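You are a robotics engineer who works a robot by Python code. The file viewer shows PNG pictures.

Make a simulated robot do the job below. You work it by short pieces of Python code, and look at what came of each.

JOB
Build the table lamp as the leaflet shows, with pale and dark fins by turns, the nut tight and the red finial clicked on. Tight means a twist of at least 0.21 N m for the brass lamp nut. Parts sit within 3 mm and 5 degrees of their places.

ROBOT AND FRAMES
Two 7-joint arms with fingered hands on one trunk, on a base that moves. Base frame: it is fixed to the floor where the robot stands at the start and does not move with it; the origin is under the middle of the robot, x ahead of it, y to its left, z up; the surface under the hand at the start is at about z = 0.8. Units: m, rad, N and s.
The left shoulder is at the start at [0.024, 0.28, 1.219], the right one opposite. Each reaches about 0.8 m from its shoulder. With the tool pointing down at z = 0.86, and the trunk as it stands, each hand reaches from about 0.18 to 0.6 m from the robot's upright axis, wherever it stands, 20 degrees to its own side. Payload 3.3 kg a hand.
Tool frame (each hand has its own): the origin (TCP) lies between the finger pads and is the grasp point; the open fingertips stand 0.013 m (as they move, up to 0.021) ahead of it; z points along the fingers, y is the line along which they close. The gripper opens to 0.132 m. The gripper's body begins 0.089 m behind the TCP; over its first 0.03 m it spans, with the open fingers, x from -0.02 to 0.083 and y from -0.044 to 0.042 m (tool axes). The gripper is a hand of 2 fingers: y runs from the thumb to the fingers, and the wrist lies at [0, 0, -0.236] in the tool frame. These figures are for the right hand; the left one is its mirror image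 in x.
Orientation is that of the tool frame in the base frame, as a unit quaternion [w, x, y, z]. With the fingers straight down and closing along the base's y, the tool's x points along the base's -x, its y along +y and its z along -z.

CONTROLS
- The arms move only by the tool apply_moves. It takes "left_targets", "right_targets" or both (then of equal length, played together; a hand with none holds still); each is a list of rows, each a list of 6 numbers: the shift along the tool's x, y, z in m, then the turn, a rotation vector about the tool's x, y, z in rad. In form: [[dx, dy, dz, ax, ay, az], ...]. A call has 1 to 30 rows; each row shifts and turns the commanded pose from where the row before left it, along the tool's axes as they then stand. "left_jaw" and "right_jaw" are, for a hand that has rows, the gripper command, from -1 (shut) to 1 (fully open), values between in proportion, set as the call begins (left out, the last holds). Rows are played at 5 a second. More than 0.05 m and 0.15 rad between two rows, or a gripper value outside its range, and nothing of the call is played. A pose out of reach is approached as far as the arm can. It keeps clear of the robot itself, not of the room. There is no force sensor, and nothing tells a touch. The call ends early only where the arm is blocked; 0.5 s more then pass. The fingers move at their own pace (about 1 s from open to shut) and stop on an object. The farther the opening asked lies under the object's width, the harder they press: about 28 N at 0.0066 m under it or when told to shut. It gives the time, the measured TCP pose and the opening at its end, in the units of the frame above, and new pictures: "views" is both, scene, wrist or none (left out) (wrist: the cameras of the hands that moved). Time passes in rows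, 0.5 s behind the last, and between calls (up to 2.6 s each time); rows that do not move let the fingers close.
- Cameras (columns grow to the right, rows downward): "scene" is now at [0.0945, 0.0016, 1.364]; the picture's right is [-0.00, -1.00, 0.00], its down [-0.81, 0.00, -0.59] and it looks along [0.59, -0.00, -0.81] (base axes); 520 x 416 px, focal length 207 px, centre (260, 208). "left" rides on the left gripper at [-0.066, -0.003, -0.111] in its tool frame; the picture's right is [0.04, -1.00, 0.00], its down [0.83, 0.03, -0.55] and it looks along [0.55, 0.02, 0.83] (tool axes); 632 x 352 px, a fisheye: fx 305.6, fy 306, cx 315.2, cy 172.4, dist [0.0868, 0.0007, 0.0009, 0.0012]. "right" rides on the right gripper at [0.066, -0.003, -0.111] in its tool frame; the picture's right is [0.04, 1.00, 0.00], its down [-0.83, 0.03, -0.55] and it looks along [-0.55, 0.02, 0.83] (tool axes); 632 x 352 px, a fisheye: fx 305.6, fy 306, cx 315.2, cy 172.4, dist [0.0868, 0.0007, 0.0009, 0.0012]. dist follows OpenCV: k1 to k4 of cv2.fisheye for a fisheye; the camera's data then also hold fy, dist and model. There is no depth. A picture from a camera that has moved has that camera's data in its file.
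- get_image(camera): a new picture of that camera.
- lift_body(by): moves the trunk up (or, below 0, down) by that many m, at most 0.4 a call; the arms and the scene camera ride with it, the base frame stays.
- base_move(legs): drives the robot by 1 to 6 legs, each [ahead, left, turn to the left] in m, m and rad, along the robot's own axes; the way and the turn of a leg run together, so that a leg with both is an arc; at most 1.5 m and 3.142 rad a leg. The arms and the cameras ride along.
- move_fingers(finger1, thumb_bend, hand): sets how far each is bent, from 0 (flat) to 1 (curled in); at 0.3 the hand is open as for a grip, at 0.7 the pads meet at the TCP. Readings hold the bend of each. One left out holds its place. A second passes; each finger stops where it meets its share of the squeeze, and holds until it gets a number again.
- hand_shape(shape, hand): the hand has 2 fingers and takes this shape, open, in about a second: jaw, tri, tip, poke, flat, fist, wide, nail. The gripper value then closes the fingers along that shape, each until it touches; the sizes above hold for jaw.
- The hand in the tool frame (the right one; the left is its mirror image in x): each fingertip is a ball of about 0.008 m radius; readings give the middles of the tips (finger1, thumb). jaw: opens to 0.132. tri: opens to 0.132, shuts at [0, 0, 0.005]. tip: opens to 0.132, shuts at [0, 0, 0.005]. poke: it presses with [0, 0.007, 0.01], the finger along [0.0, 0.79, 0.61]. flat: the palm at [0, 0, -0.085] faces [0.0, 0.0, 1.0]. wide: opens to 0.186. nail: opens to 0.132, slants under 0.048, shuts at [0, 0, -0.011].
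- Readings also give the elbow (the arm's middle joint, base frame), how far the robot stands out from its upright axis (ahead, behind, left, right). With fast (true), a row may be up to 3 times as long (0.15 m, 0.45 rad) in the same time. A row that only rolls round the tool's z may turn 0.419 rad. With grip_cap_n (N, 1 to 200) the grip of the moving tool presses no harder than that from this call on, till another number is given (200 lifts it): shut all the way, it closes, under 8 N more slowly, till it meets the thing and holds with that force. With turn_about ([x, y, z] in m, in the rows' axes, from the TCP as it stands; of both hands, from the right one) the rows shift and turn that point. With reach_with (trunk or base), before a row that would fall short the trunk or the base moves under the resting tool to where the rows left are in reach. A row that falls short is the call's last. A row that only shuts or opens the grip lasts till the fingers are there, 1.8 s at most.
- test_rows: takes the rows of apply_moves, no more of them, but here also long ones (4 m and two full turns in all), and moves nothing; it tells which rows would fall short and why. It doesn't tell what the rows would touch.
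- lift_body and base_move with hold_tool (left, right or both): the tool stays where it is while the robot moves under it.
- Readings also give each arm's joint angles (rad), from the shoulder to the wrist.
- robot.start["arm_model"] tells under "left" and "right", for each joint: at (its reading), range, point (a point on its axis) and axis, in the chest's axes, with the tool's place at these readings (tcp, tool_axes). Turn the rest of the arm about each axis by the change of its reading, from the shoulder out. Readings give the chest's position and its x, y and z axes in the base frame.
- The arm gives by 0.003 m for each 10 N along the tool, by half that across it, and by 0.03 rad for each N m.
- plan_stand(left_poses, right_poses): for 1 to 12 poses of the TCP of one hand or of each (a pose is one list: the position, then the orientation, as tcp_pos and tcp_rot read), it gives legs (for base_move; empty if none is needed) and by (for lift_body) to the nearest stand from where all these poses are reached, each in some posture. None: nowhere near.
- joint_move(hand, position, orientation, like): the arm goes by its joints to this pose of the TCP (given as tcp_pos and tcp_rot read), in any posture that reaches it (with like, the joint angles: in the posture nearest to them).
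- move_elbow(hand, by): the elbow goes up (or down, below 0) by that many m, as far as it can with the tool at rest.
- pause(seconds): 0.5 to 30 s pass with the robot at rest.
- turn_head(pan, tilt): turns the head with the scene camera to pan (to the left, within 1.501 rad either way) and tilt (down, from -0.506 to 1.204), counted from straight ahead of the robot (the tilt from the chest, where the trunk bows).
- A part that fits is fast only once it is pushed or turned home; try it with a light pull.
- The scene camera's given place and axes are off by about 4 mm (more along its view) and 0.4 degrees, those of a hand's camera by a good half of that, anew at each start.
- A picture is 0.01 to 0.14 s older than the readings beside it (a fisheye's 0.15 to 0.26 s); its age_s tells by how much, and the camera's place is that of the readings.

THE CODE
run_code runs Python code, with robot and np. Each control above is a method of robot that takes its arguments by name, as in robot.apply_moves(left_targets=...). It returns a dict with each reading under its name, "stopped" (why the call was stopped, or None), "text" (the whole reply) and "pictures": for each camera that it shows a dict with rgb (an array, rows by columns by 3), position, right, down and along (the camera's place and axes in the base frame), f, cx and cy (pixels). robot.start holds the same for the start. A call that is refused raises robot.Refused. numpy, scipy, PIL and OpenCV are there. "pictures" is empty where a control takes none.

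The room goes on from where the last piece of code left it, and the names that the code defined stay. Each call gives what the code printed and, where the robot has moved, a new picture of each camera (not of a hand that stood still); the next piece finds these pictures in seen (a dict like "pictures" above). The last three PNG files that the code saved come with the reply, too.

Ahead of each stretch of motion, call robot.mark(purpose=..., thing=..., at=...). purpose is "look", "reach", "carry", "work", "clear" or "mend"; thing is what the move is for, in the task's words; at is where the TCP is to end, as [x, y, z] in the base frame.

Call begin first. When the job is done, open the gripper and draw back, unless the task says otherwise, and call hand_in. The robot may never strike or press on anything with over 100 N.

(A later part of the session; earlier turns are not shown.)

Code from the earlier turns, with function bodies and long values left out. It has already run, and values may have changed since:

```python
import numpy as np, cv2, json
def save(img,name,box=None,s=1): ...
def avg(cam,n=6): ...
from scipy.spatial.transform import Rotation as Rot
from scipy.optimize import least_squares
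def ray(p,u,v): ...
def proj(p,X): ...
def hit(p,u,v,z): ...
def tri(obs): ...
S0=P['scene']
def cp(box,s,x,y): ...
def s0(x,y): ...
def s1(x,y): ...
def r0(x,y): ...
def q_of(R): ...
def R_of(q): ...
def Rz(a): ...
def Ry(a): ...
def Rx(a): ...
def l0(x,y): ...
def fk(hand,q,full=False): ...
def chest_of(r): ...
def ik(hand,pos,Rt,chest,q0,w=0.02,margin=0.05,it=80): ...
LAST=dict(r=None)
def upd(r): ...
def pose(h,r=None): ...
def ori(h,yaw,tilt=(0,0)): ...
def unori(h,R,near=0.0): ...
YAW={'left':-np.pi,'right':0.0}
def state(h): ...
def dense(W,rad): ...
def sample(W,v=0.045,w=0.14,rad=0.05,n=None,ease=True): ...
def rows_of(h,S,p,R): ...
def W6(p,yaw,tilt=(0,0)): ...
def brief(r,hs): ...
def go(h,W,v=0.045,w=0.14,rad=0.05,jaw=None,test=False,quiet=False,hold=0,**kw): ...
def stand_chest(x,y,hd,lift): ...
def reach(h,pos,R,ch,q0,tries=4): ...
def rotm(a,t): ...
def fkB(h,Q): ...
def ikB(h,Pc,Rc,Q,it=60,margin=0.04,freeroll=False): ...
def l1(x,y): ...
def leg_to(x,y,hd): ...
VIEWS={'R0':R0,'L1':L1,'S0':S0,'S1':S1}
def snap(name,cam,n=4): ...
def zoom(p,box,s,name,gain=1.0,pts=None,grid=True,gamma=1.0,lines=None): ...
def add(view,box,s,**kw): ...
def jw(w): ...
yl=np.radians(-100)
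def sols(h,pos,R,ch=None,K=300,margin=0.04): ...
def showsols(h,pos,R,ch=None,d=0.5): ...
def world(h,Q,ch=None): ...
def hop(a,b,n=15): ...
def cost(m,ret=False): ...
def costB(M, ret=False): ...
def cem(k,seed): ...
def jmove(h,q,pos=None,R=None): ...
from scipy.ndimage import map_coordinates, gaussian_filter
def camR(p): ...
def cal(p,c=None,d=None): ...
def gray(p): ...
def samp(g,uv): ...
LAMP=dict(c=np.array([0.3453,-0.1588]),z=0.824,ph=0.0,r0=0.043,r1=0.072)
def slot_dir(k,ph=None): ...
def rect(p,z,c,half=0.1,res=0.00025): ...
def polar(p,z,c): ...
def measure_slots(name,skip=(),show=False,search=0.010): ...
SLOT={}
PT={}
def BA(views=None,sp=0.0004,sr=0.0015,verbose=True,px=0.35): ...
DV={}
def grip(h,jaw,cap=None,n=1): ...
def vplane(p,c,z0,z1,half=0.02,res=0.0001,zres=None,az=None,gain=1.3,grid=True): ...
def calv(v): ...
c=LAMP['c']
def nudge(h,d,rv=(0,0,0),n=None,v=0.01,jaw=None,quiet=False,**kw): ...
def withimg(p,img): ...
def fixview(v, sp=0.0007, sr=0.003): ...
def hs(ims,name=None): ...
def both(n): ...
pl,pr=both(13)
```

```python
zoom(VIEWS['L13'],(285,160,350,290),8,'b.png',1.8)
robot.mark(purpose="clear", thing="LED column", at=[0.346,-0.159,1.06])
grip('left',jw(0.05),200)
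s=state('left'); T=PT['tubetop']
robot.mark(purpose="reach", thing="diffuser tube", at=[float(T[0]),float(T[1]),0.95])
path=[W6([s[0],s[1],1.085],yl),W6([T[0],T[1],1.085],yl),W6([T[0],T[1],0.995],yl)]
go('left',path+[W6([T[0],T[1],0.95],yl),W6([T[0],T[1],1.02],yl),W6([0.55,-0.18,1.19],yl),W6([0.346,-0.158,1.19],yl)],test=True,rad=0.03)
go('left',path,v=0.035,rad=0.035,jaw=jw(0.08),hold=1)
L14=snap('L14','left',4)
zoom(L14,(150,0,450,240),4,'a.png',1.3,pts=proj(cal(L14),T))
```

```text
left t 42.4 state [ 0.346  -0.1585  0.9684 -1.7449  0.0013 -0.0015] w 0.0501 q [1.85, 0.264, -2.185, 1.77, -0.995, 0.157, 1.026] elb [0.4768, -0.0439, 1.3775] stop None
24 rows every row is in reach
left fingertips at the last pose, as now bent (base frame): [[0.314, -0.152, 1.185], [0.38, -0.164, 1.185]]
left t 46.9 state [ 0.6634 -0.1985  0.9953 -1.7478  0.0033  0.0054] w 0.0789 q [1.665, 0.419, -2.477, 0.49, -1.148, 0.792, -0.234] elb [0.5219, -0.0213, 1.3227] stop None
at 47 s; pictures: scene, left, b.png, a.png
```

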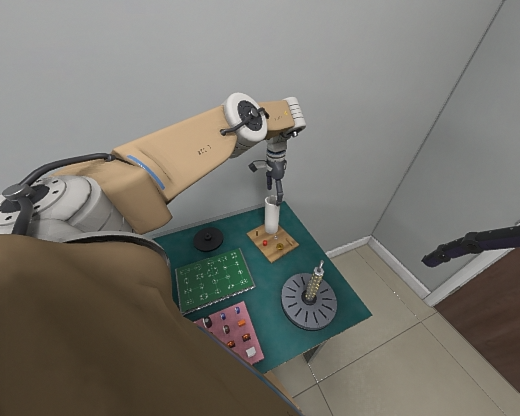

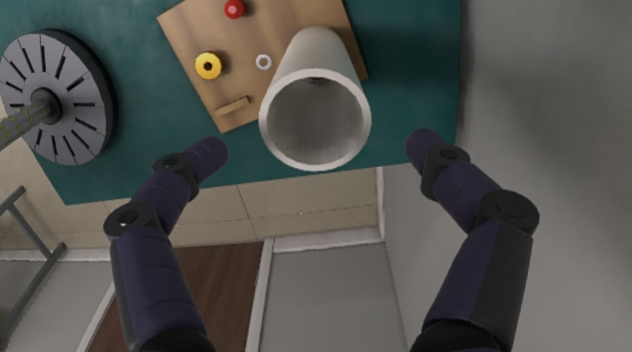

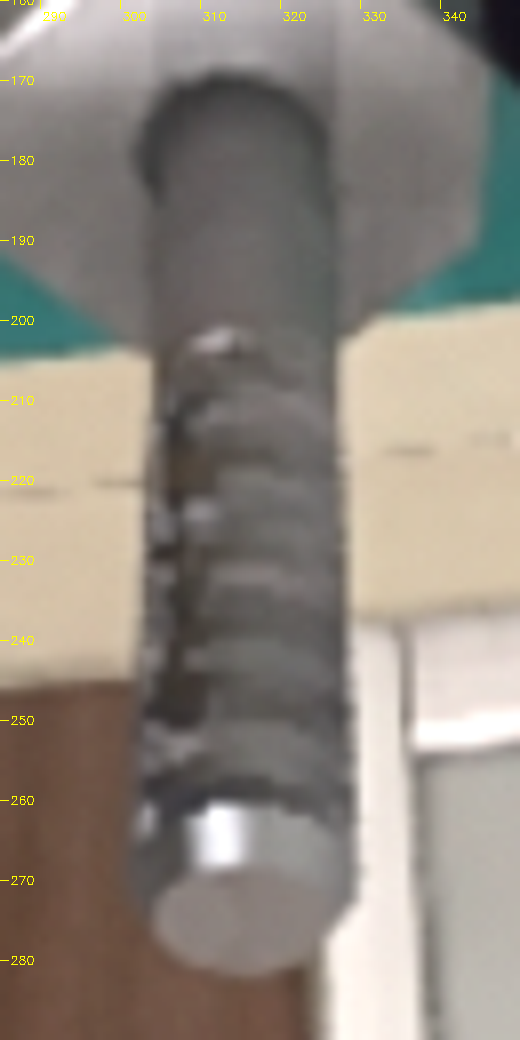

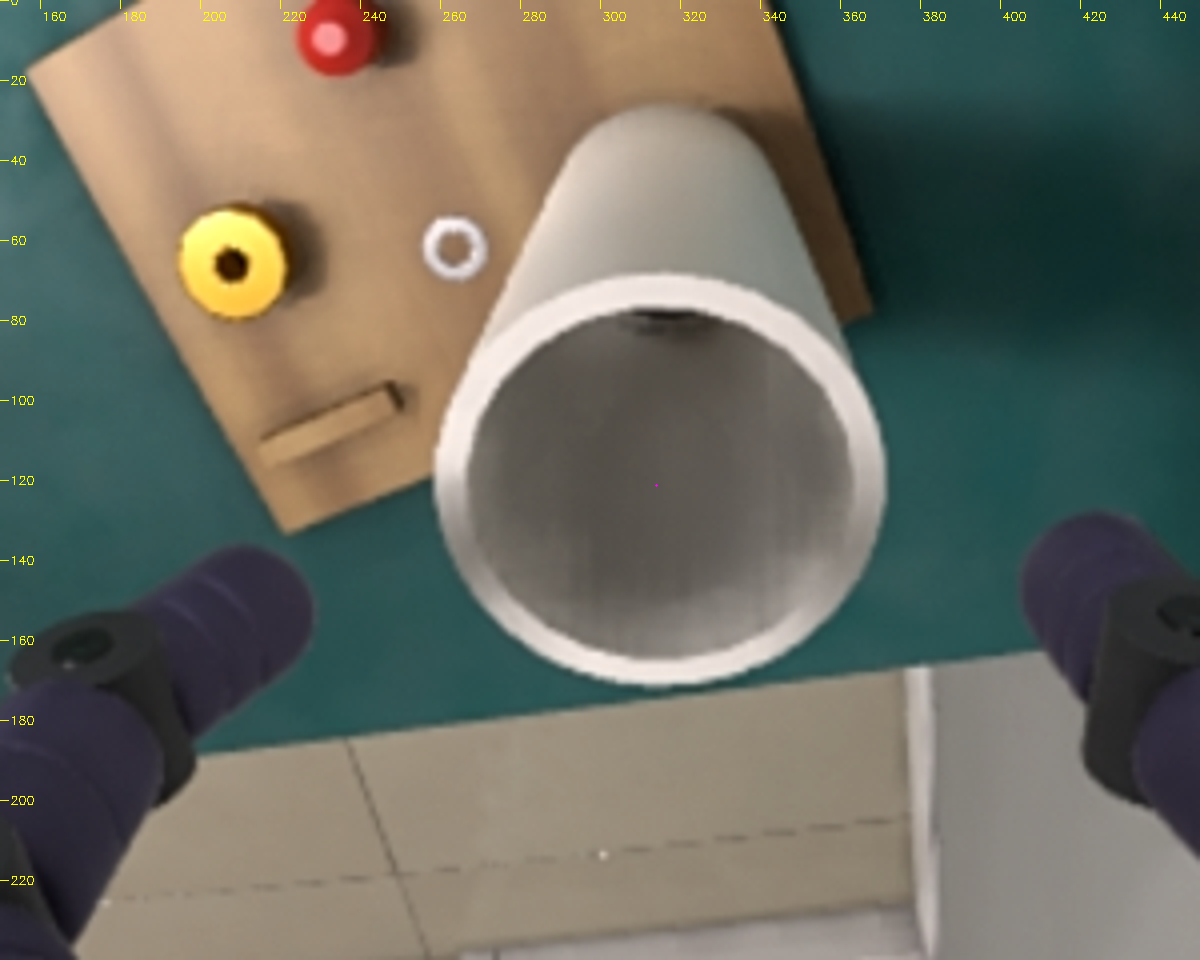

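```python
def fitcircle(p,c,z,r,search=0.002,sign=0,arc=None,n=72,chan=None,fixr=False):
    # sub-pixel circle in the plane z from radial edges; sign +1: brighter outside, -1: brighter inside
    img=p['rgb'].astype(float); c=np.array(c[:2],float)
    for it in range(3):
        an=np.linspace(0,2*np.pi,n,endpoint=False) if arc is None else np.linspace(arc[0],arc[1],n); rr=r+np.linspace(-search,search,41)
        X=np.stack([c[0]+np.cos(an)[:,None]*rr,c[1]+np.sin(an)[:,None]*rr,np.full((n,41),z)],-1); uv=proj(p,X.reshape(-1,3)).reshape(n,41,2)
        I=np.stack([map_coordinates(img[...,i],[uv[...,1]-0.5,uv[...,0]-0.5],order=3,mode='nearest') for i in range(3)],-1)
        G=np.gradient(gaussian_filter(I,(0,1.5,0)),axis=1)
        G=np.linalg.norm(G,axis=-1) if sign==0 else sign*(G@(np.ones(3) if chan is None else np.array(chan)))
        j=G[:,2:-2].argmax(1)+2; w=G[np.arange(n),j]; w=np.clip(w/np.median(w),0,1.2); E=X[np.arange(n),j,:2]
        o=least_squares(lambda x:w*(np.linalg.norm(E-x[:2],axis=1)-(r if fixr else x[2]))*1e3,np.r_[c,r],loss='cauchy',f_scale=0.2,x_scale=1e-3); c=o.x[:2]; r=r if fixr else o.x[2]; search=max(search*0.6,0.0008)
    return c,r,float(np.median(np.abs(o.fun)))
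p=cal(L14)
print(fitcircle(p,T,0.966,0.027,sign=-1),fitcircle(p,T,0.966,0.023,sign=1))
ct,rt,_=fitcircle(p,T,0.966,0.023,sign=1)
t,R=pose('left')
d=np.r_[ct-t[:2],0.951-t[2]]; print(d)
nudge('left',d,rv=[-0.002,-0.004,0],v=0.015)
L15=snap('L15','left',4)
zoom(L15,(200,20,440,260),4,'a.png',1.3)
print(fitcircle(cal(L15),ct,0.966,0.023,sign=1))
```

```text
(array([ 0.6637, -0.1982]), np.float64(0.02877446585720501), 0.05380337776683865) (array([ 0.6637, -0.1982]), np.float64(0.024600389156695202), 0.047476553843212574)
[ 0.0003  0.0003 -0.0443]
left t 48.1 state [ 0.6632 -0.1994  0.9504 -1.7478  0.0031  0.0026] w 0.0789 q [1.548, 0.396, -2.499, 0.429, -1.023, 0.808, -0.162] elb [0.5189, -0.0221, 1.2882] stop None
(array([ 0.6654, -0.1981]), np.float64(0.024479492202588424), 0.054691989974992354)
at 48 s; pictures: scene, left, a.png
```

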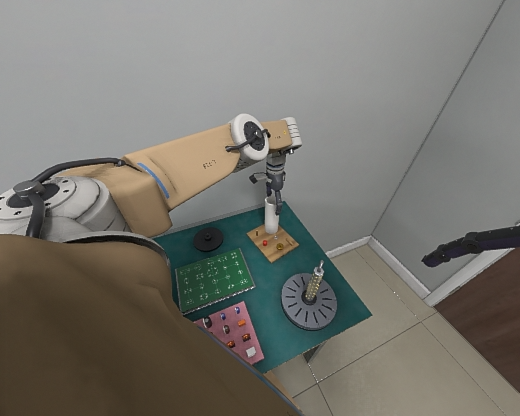

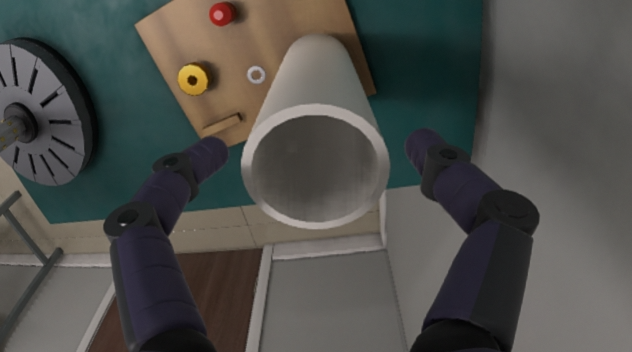

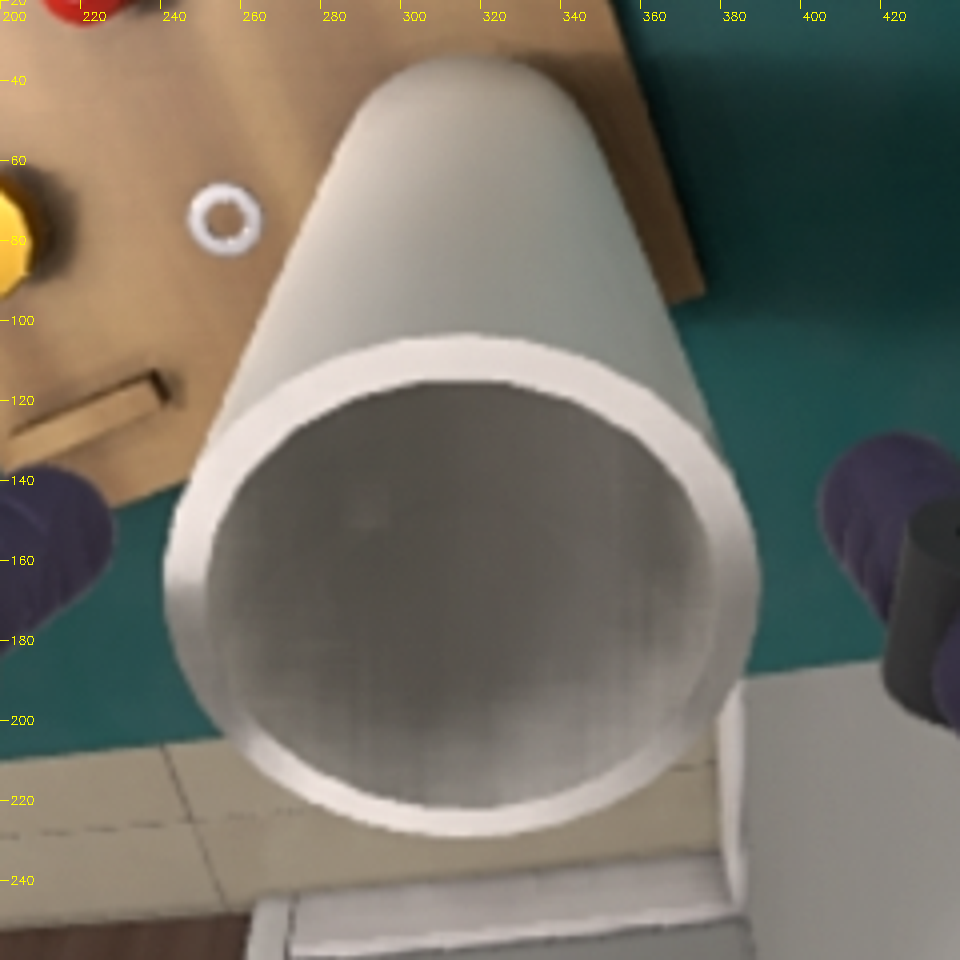

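```python
grip('left',-1,12)
s=state('left')
robot.mark(purpose="carry", thing="diffuser tube", at=[0.3455,-0.1585,0.969])
go('left',[W6([s[0],s[1],1.03],yl),W6([0.52,-0.18,1.205],yl),W6([0.3455,-0.1585,1.205],yl),W6([0.3455,-0.1585,1.15],yl)],v=0.035,rad=[0.04,0.05,0.015])
pl,pr=both(16)
hs([vplane(pl,c,0.9,1.15,half=0.04,res=0.0002,zres=0.0003)[0],vplane(pr,c,0.9,1.15,half=0.04,res=0.0002,zres=0.0003)[0],zoom(pl,(230,0,400,240),3,None,1.3)],'a.png');
```

```text
left t 49.8 state [ 0.6629 -0.1997  0.9499 -1.7478  0.0031  0.0026] w 0.0492 q [1.548, 0.398, -2.492, 0.431, -1.026, 0.799, -0.164] elb [0.5189, -0.0221, 1.2882] stop None
left t 53.8 state [ 0.343  -0.1551  1.1481 -1.7478 -0.0015 -0.0013] w 0.0483 q [2.283, 0.311, -2.044, 1.826, -1.176, 0.585, 1.026] elb [0.4746, 0.0154, 1.4933] stop None
at 54 s; pictures: scene, left, a.png
```

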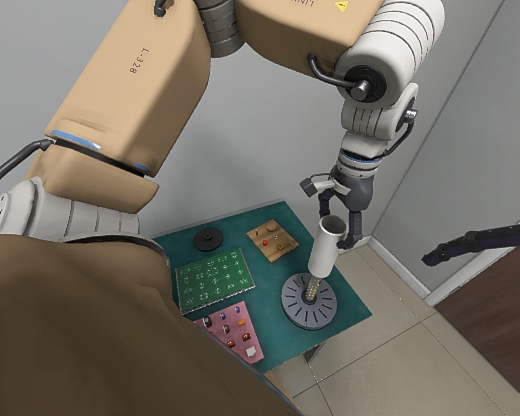

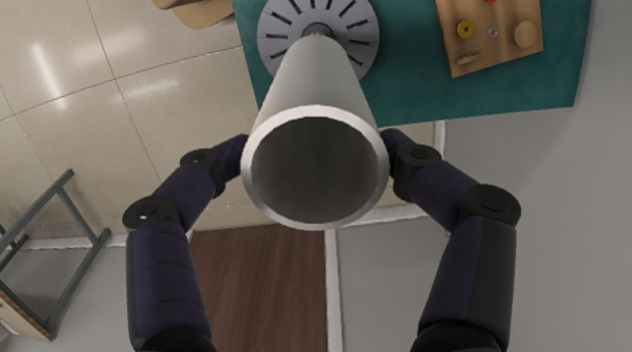

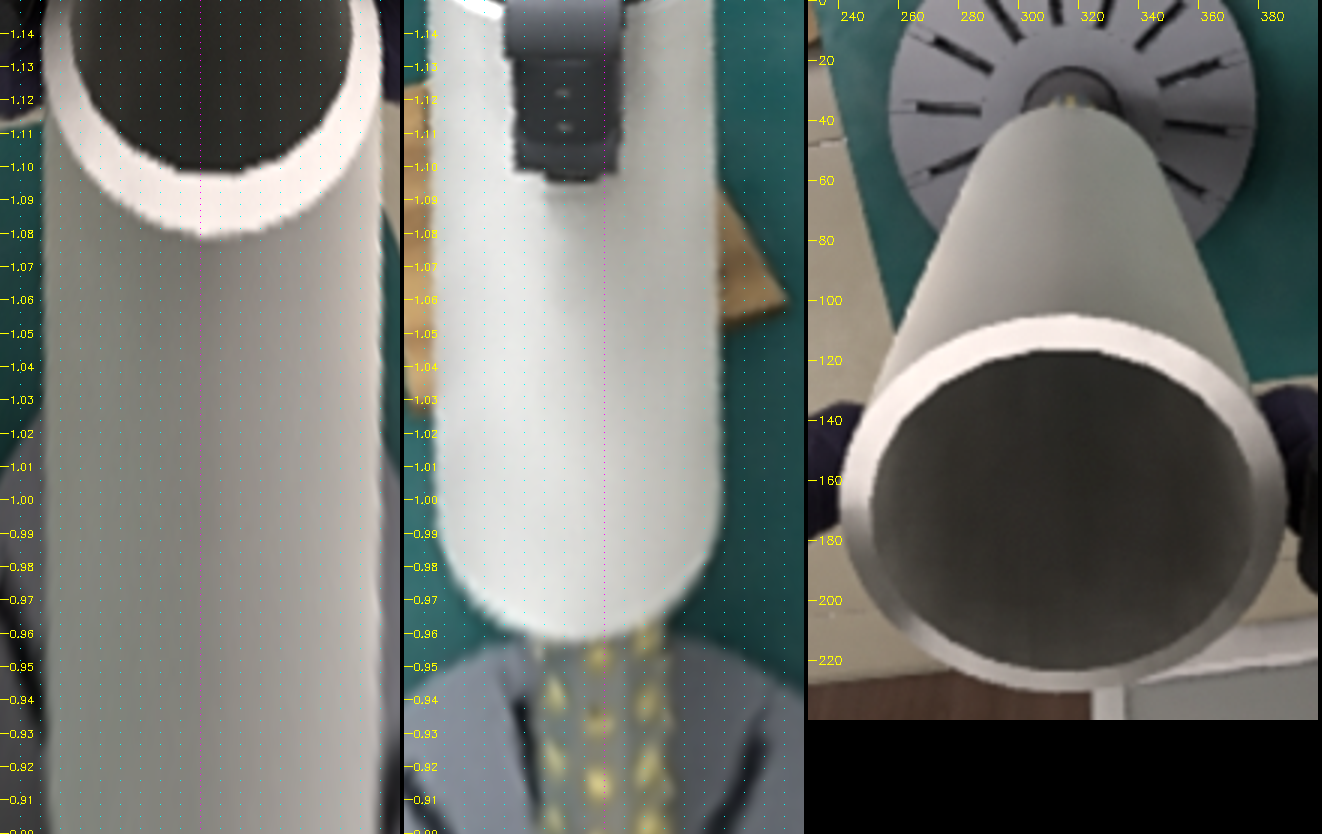

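```python
CMD={h:pose(h) for h in ('left','right')}
def send(h,rows,jaw=None,gain=0.25,**kw):
    a={h+'_targets':[[float(x) for x in r] for r in rows]}; a.update(kw)
    if jaw is not None: a[h+'_jaw']=float(jaw)
    r=upd(robot.apply_moves(**a)); p,R=CMD[h]
    for w in rows: w=np.array(w); p=p+R@w[:3]; R=R@Rot.from_rotvec(w[3:]).as_matrix()
    pm,Rm=pose(h); e=pm-p; er=Rot.from_matrix(Rm@R.T).as_rotvec(); ERR[h]=np.r_[e,er]
    if r['stopped'] or np.linalg.norm(e)>0.008 or np.linalg.norm(er)>0.04: CMD[h]=(pm,Rm); print('CMD reset',e,er,r['stopped'])
    else: CMD[h]=(p+gain*e,Rot.from_rotvec(gain*er).as_matrix()@R)
    YAW[h]=unori(h,CMD[h][1],YAW[h])[0]
    return r
ERR={}
def cstate(h):
    p,R=CMD[h]; y,t=unori(h,R,YAW[h]); return np.r_[p,y,t]
def brief(r,hs_):
    for h in hs_: print(h,'t',r['time_s'],'state',state(h),'err',np.round(ERR.get(h,np.zeros(6))*1e3,1),'w',r[h+'_gripper_width'],'q',r[h+'_joint angles'],'stop',r['stopped'])
def go(h,W,v=0.045,w=0.14,rad=0.05,jaw=None,test=False,quiet=False,hold=0,gain=0.25,**kw):
    s0=cstate(h); S=sample([s0]+list(W),v,w,rad); p,R=CMD[h]; rows=rows_of(h,S,p,R)+[[0.0]*6]*hold
    if test:
        rr=rows if len(rows)<=30 else rows_of(h,sample([s0]+list(W),v,w,rad,n=30),p,R)
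        t=robot.test_rows(**{h+'_targets':rr})['text']; print(len(rows),'rows',t.split('\n')[0]); return t.startswith('every row is in reach')
    nc=int(np.ceil(len(rows)/30)); k=int(np.ceil(len(rows)/nc))
    for i in range(0,len(rows),k):
        YAW[h]=S[min(i+k,len(S))-1][3]
        r=send(h,rows[i:i+k],jaw,gain if i+k>=len(rows) else 0,**kw)
        if r['stopped']: print(r['text']); break
    if not quiet: brief(r,[h])
    return r
def nudge(h,d,rv=(0,0,0),n=None,v=0.01,jaw=None,quiet=False,hold=0,gain=0.15,**kw):
    p,R=CMD[h]; d=np.array(d,float); rv=np.array(rv,float)
    n=n or max(1,int(np.ceil(max(np.linalg.norm(d)/v,np.linalg.norm(rv)/0.1)))); rows=[]
    for i in range(n):
        rows.append(np.r_[R.T@d/n,R.T@rv/n]); R=Rot.from_rotvec(rv/n).as_matrix()@R
    YAW[h]+=rv[2]; r=send(h,rows+[np.zeros(6)]*hold,jaw,gain,**kw)
    if not quiet: brief(r,[h])
    return r
def grip(h,jaw,cap=None,n=1,quiet=False):
    r=send(h,[np.zeros(6)]*n,jaw,0.0,**({'grip_cap_n':cap} if cap else {}))
    if not quiet: brief(r,[h])
    return r
s=cstate('left')
go('left',[s+[0.0017,-0.0052,-0.04,0,0,0],s+[0.0017,-0.0052,-0.161,0,0,0]],v=0.025,rad=0.01)
pl,pr=both(17)
hs([vplane(pr,c,0.78,1.0,half=0.04,res=0.0002,zres=0.0003)[0],zoom(pl,(230,0,400,240),4,None,1.3)],'a.png');
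```

```text
left t 56.7 state [ 0.3464 -0.1608  0.9886 -1.7478 -0.0015 -0.0013] err [ 1.7 -0.5  1.5  0.   0.  -0. ] w 0.0483 q [1.902, 0.271, -2.183, 1.785, -1.002, 0.197, 1.03] stop None
at 57 s; pictures: scene, left, a.png
```

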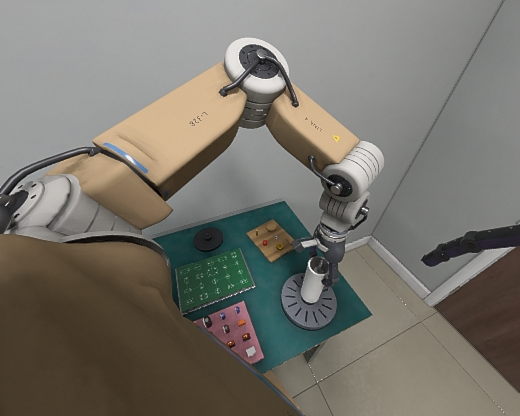

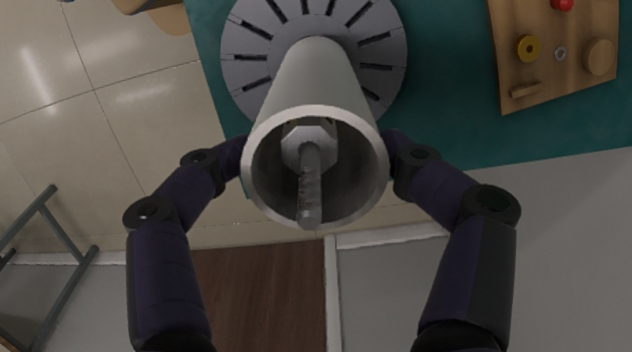

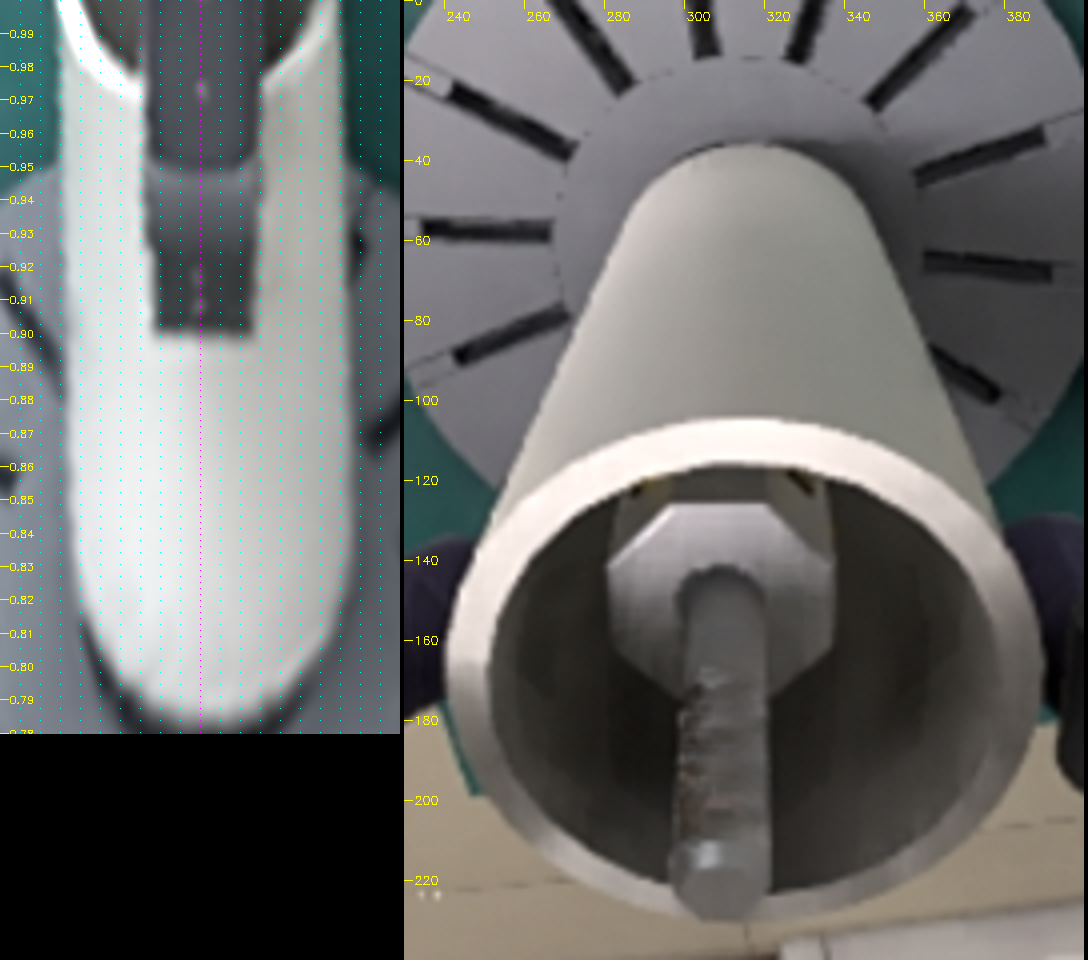

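```python
nudge('left',[-0.0018,0.0014,-0.005],rv=[0.008,0,0],n=2,quiet=True)
nudge('left',[0,0,-0.0135],v=0.004)
pl,pr=both(18)
hs([vplane(pr,c,0.74,1.0,half=0.04,res=0.0002,zres=0.0003)[0],zoom(pl,(230,0,400,270),4,None,1.3)],'a.png');
print(fitcircle(pl,c,0.985,0.0245,sign=1),LAMP['c'])
```

```text
left t 58.7 state [ 0.3457 -0.1585  0.969  -1.7449 -0.0015 -0.0013] err [ 1.9  0.6 -0.2 -6.8 -0.   2.4] w 0.0483 q [1.852, 0.258, -2.194, 1.77, -0.984, 0.154, 1.028] stop None
(array([ 0.3455, -0.1586]), np.float64(0.024704732105752473), 0.047982631060789246) [ 0.345  -0.1581]
at 59 s; pictures: scene, left, a.png
```

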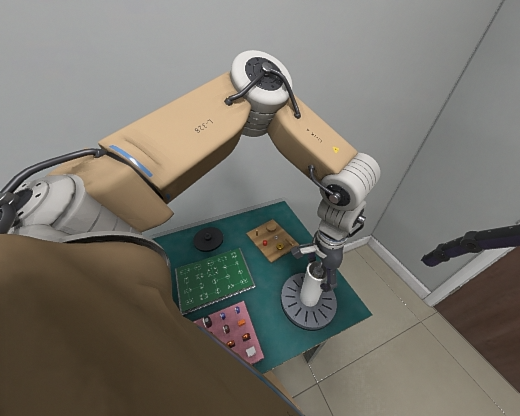

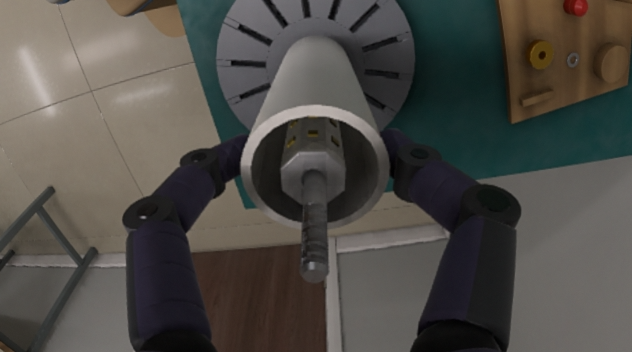

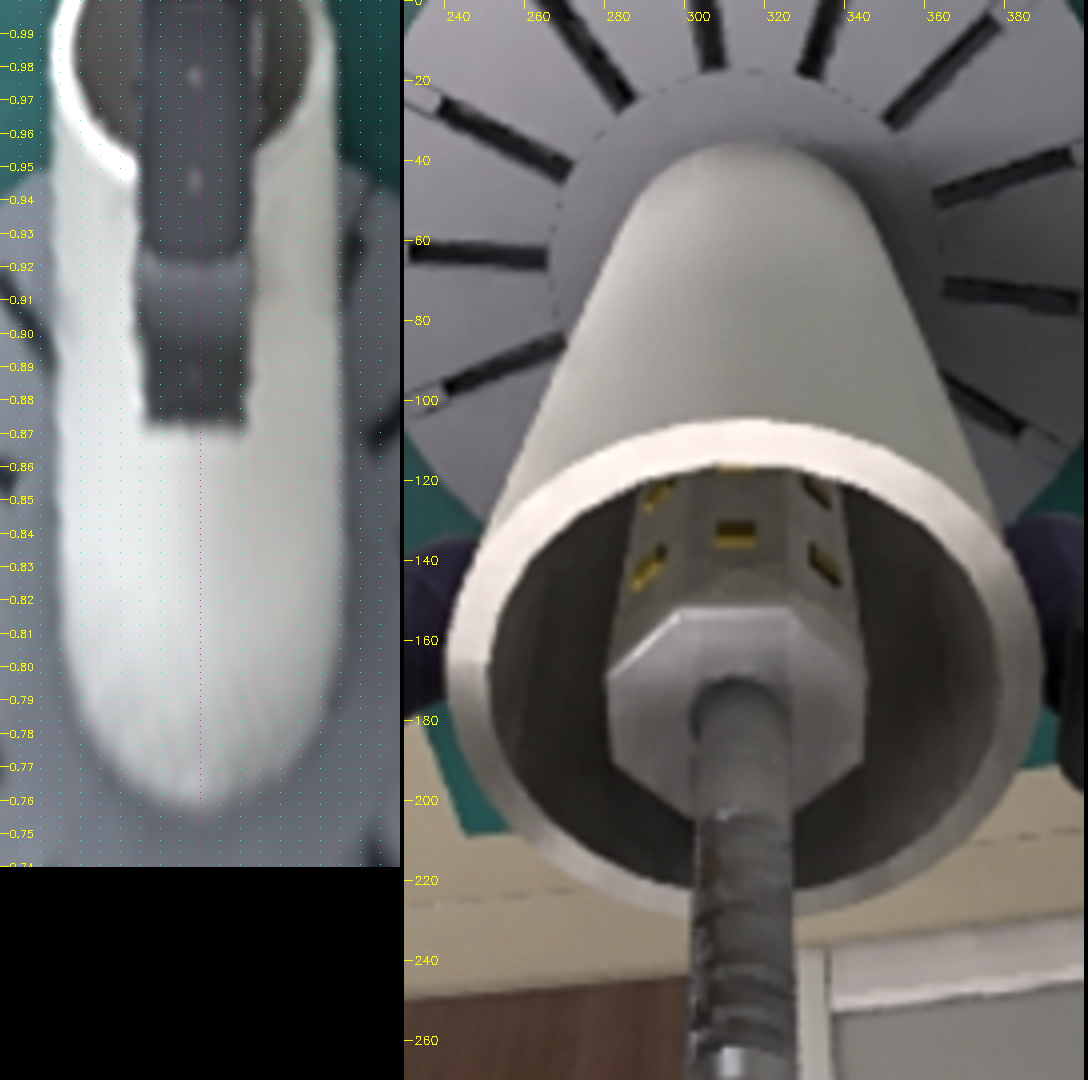

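```python
robot.mark(purpose="clear", thing="diffuser tube", at=[0.3455,-0.1585,1.07])
grip('left',jw(0.08),200)
s=cstate('left')
path=[W6([s[0],s[1],1.09],yl),W6([0.55,-0.02,1.1],np.radians(-140),(0,-0.15)),W6([0.68,0.26,1.09],np.radians(-185),(0,-0.35))]
go('left',path,test=True,rad=[0.035,0.1])
pl,pr=both(19)
print(fitcircle(pl,c,0.985,0.0245,sign=1),LAMP['c'])
```

```text
left t 59.8 state [ 0.3449 -0.1586  0.9684 -1.7449 -0.0015 -0.0013] err [ 0.8  0.4 -0.8 -5.8 -0.   2. ] w 0.08 q [1.854, 0.262, -2.194, 1.772, -0.984, 0.155, 1.026] stop None
17 rows left hand would fall short: row 11, 12, 13, 14, 15, 16, 17 (row 11: joint 3, 5 at its end (1 is at the shoulder); short by 0.027 m and 0.07 rad; another posture of the arm reaches the last pose; with reach_with the robot looks for a place from which the rows are in reach)
(array([ 0.3461, -0.1599]), np.float64(0.024104153351989288), 0.07088386912157366) [ 0.345  -0.1581]
at 60 s; pictures: scene, left
```

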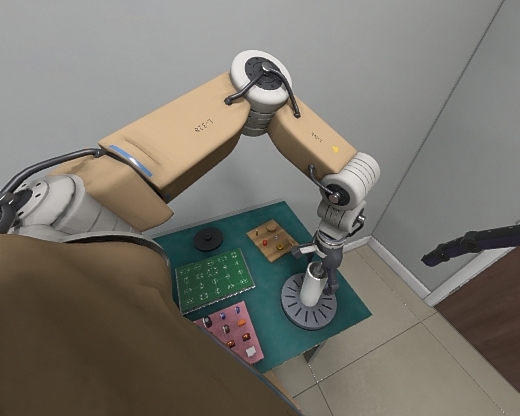

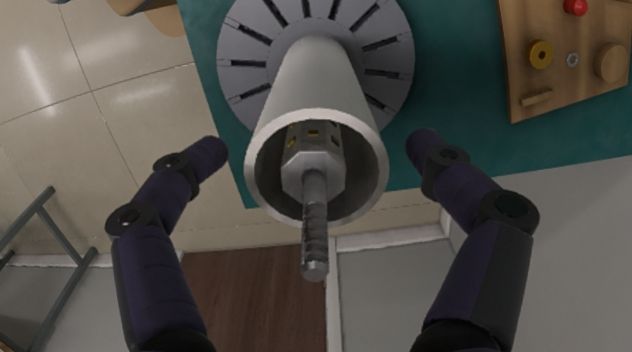

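```python
D=np.radians
def tst(h,W,n=30,rad=0.05):
    S=sample([cstate(h)]+list(W),rad=rad,n=n,ease=False); p,R=CMD[h]
    t=robot.test_rows(**{h+'_targets':rows_of(h,S,p,R)})['text'].split('\n')[0]
    import re
    m=re.search(r'\(row (\d+): (.*?); short by (.*?)[;)]',t)
    if t.startswith('every'): return 'OK'
    return (np.round(S[int(m.group(1))-1],2).tolist(),m.group(2),m.group(3),t[t.find('row'):t.find('(')]) if m else t
for z in (1.09,1.03,0.97,0.9):
  for tl in (0,-0.35):
    for mid in ([0.55,-0.02],[0.68,0.0]):
      path=[W6([0.45,-0.13,z],yl),W6(mid+[z],D(-140),(0,tl)),W6([0.70,0.26,z],D(-185),(0,tl)),W6([0.76,0.56,z],D(-185),(0,tl))]
      print(z,tl,mid,tst('left',path))
```

```text
1.09 0 [0.55, -0.02] ([0.58, 0.04, 1.09, -2.61, 0.0, 0.0], 'joint 3, 5 at its end (1 is at the shoulder)', '0.021 m and 0.052 rad', 'row 13, 14, 15, 16, 17, 18, 19, 20, 21, 22, 23, 24, 25, 26, 27, 28, 29, 30 ')
1.09 0 [0.68, 0.0] ([0.67, 0.01, 1.09, -2.47, 0.0, 0.0], 'joint 3, 5 at its end (1 is at the shoulder)', '0.022 m and 0.07 rad', 'row 13, 14, 15, 16, 17, 18, 19, 20, 21, 22, 23, 24, 25, 26, 27, 28, 29, 30 ')
1.09 -0.35 [0.55, -0.02] ([0.59, 0.06, 1.09, -2.66, 0.0, -0.35], 'joint 3, 4, 5 at its end (1 is at the shoulder)', '0.023 m and 0.052 rad', 'row 14, 15, 16, 17, 18, 19, 20, 21, 22, 23, 24, 25, 26, 27, 28, 29, 30 ')
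1.09 -0.35 [0.68, 0.0] ([0.67, 0.01, 1.09, -2.47, 0.0, -0.34], 'joint 3, 5 at its end (1 is at the shoulder)', '0.025 m and 0.087 rad', 'row 13, 14, 15, 16, 17, 18, 19, 20, 21, 22, 23, 24, 25, 26, 27, 28, 29, 30 ')
1.03 0 [0.55, -0.02] ([0.59, 0.06, 1.03, -2.66, 0.0, 0.0], 'joint 3, 5 at its end (1 is at the shoulder)', '0.015 m and 0.035 rad', 'row 13, 14, 15, 16, 17, 18, 19, 20, 21, 22, 23, 24, 25, 26, 27, 28, 29, 30 ')
1.03 0 [0.68, 0.0] ([0.68, 0.06, 1.03, -2.63, 0.0, 0.0], 'joint 3, 5 at its end (1 is at the shoulder)', '0.025 m and 0.07 rad', 'row 14, 15, 16, 17, 18, 19, 20, 21, 22, 23, 24, 25, 26, 27, 28, 29, 30 ')
1.03 -0.35 [0.55, -0.02] ([0.6, 0.07, 1.03, -2.71, 0.0, -0.35], 'joint 3, 4, 5 at its end (1 is at the shoulder)', '0.02 m and 0.052 rad', 'row 14, 15, 16, 17, 18, 19, 20, 21, 22, 23, 24, 25, 26, 27, 28, 29, 30 ')
1.03 -0.35 [0.68, 0.0] ([0.68, 0.06, 1.03, -2.63, 0.0, -0.35], 'joint 3, 5 at its end (1 is at the shoulder)', '0.031 m and 0.105 rad', 'row 14, 15, 16, 17, 18, 19, 20, 21, 22, 23, 24, 25, 26, 27, 28, 29, 30 ')
0.97 0 [0.55, -0.02] ([0.76, 0.56, 0.97, -3.23, 0.0, 0.0], 'joint 3 at its end (1 is at the shoulder)', '0.013 m and 0.0 rad', 'row 30 ')
0.97 0 [0.68, 0.0] ([0.76, 0.56, 0.97, -3.23, 0.0, 0.0], 'joint 3 at its end (1 is at the shoulder)', '0.013 m and 0.0 rad', 'row 30 ')
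0.97 -0.35 [0.55, -0.02] ([0.62, 0.11, 0.97, -2.81, 0.0, -0.35], 'joint 3, 5 at its end (1 is at the shoulder)', '0.015 m and 0.035 rad', 'row 15, 16, 17, 18, 19, 20, 21, 22, 23, 24, 25, 26, 27, 28, 29, 30 ')
0.97 -0.35 [0.68, 0.0] OK
0.9 0 [0.55, -0.02] ([0.75, 0.53, 0.9, -3.23, 0.0, 0.0], 'joint 3, 7 at its end (1 is at the shoulder)', '0.023 m and 0.0 rad', 'row 29, 30 ')
0.9 0 [0.68, 0.0] ([0.75, 0.53, 0.9, -3.23, 0.0, 0.0], 'joint 3, 7 at its end (1 is at the shoulder)', '0.024 m and 0.0 rad', 'row 29, 30 ')
0.9 -0.35 [0.55, -0.02] OK
0.9 -0.35 [0.68, 0.0] OK
at 60 s; pictures: scene
```

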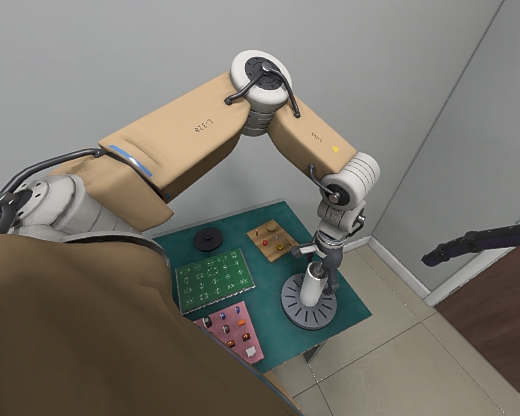

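```python
r=upd(robot.lift_body(by=0.12)); CMD={h:pose(h) for h in ('left','right')}; brief(r,['left','right']); print(r['chest position'])
path=[W6([0.45,-0.14,1.07],yl),W6([0.68,-0.02,1.05],D(-140),(0,-0.3)),W6([0.70,0.26,1.06],D(-185),(0,-0.35))]
print(tst('left',path+[W6([0.76,0.56,1.06],D(-185),(0,-0.35))],rad=0.1))
ok=go('left',path,test=True,rad=0.1)
```

```text
left t 61.8 state [ 0.3471 -0.1594  1.0868 -1.7478  0.      0.    ] err [ 0.8  0.4 -0.8 -5.8 -0.   2. ] w 0.0801 q [1.56, 0.363, -1.735, 1.684, -1.407, -0.033, 0.874] stop None
right t 61.8 state [ 0.125  -0.1844  1.363  -1.2998  0.0008  0.0044] err [0. 0. 0. 0. 0. 0.] w 0.1319 q [2.382, -0.093, -1.792, 1.381, -1.459, 0.845, 1.426] stop None
[0.0779, 0.1553, 1.4377]
OK
16 rows every row is in reach
at 62 s; pictures: scene, right, left
```

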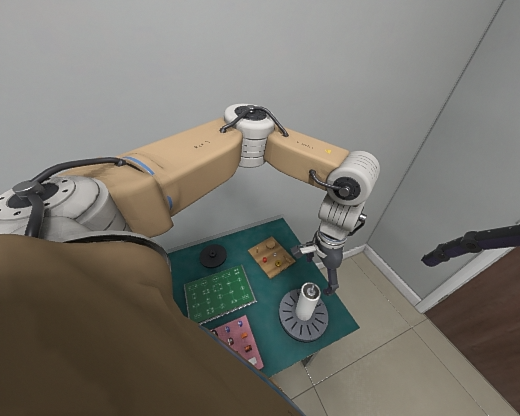

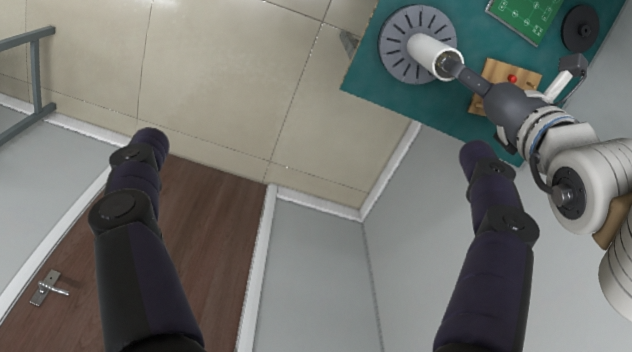

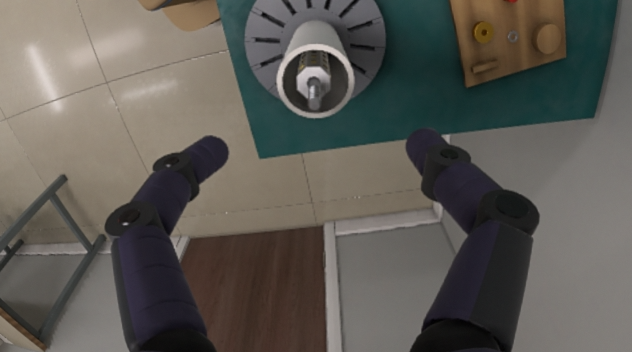

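```python
snap('L20','left',4); measure_slots('L20')
robot.mark(purpose="reach", thing="pale fin", at=[0.70,0.26,1.06])
go('left',path,rad=0.1,jaw=jw(0.024))
L21=snap('L21','left',6); print(LAST['r']['left_elbow'],LAST['r']['left_fingertips'])
zoom(L21,(0,0,632,352),3,'a.png',1.3);
```

```text
left t 65.5 state [ 0.6989  0.2617  1.0639 -3.2249  0.0036 -0.3482] err [-1.1  1.7  3.9  2.2  1.8  4.4] w 0.0228 q [1.566, 2.285, -1.962, 2.162, -1.072, -0.529, -2.145] stop None
[0.5315, 0.444, 1.4261] [[-0.0001, 0.0202, 0.0063], [0.0003, -0.0212, 0.0049]]
at 65 s; pictures: scene, left, a.png
```

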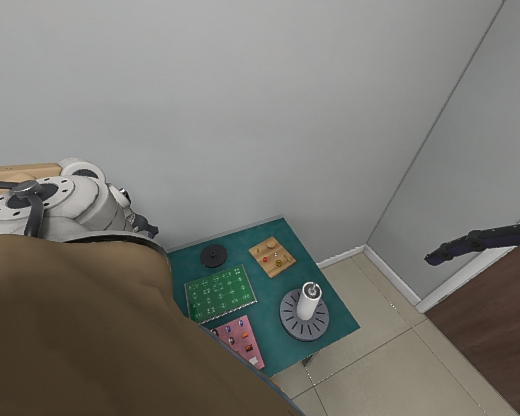

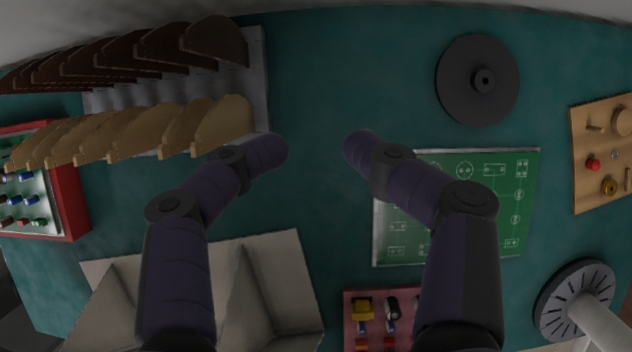

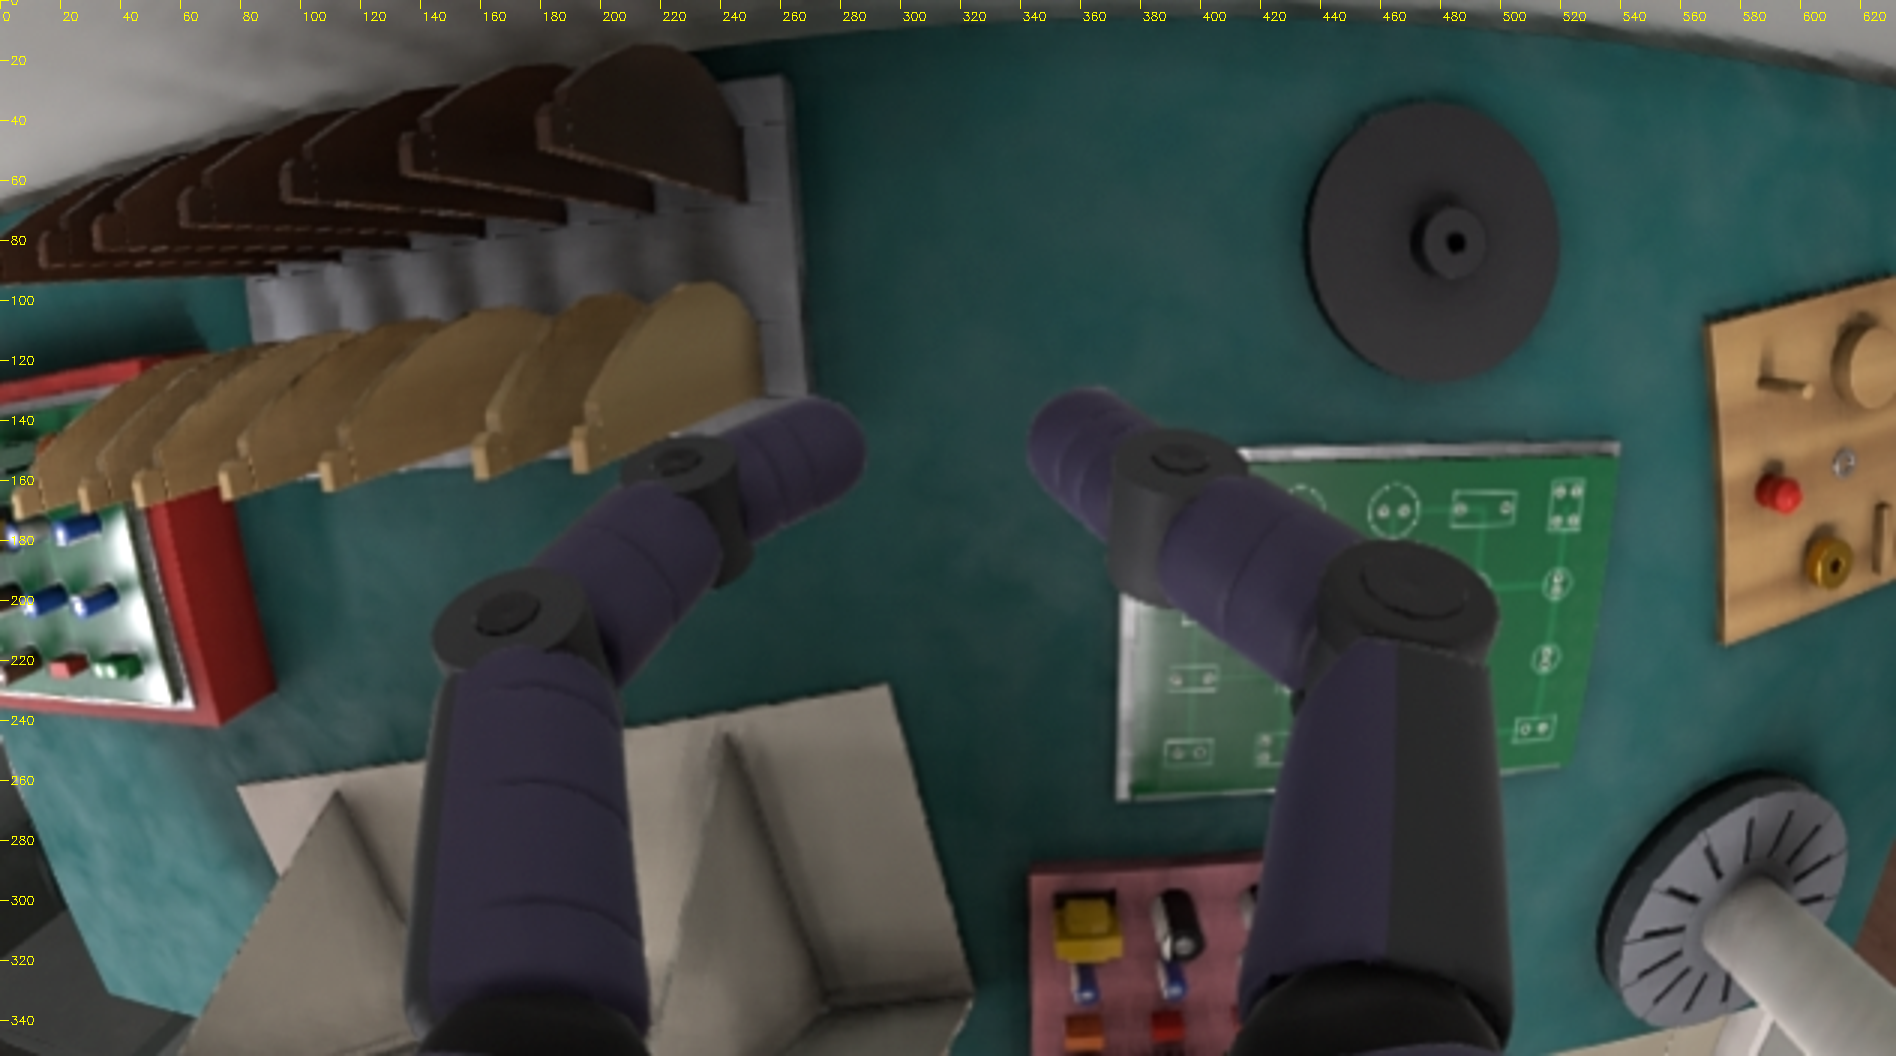

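```python
zoom(L21,(110,0,290,175),7,'a.png',1.6,gamma=0.8);
zoom(L21,(0,30,150,190),7,'b.png',1.6,gamma=0.8);
zoom(S0,(65,105,185,180),11,'c.png',1.3,gamma=0.8);
```

```text
at 65 s; pictures: a.png, b.png, c.png
```

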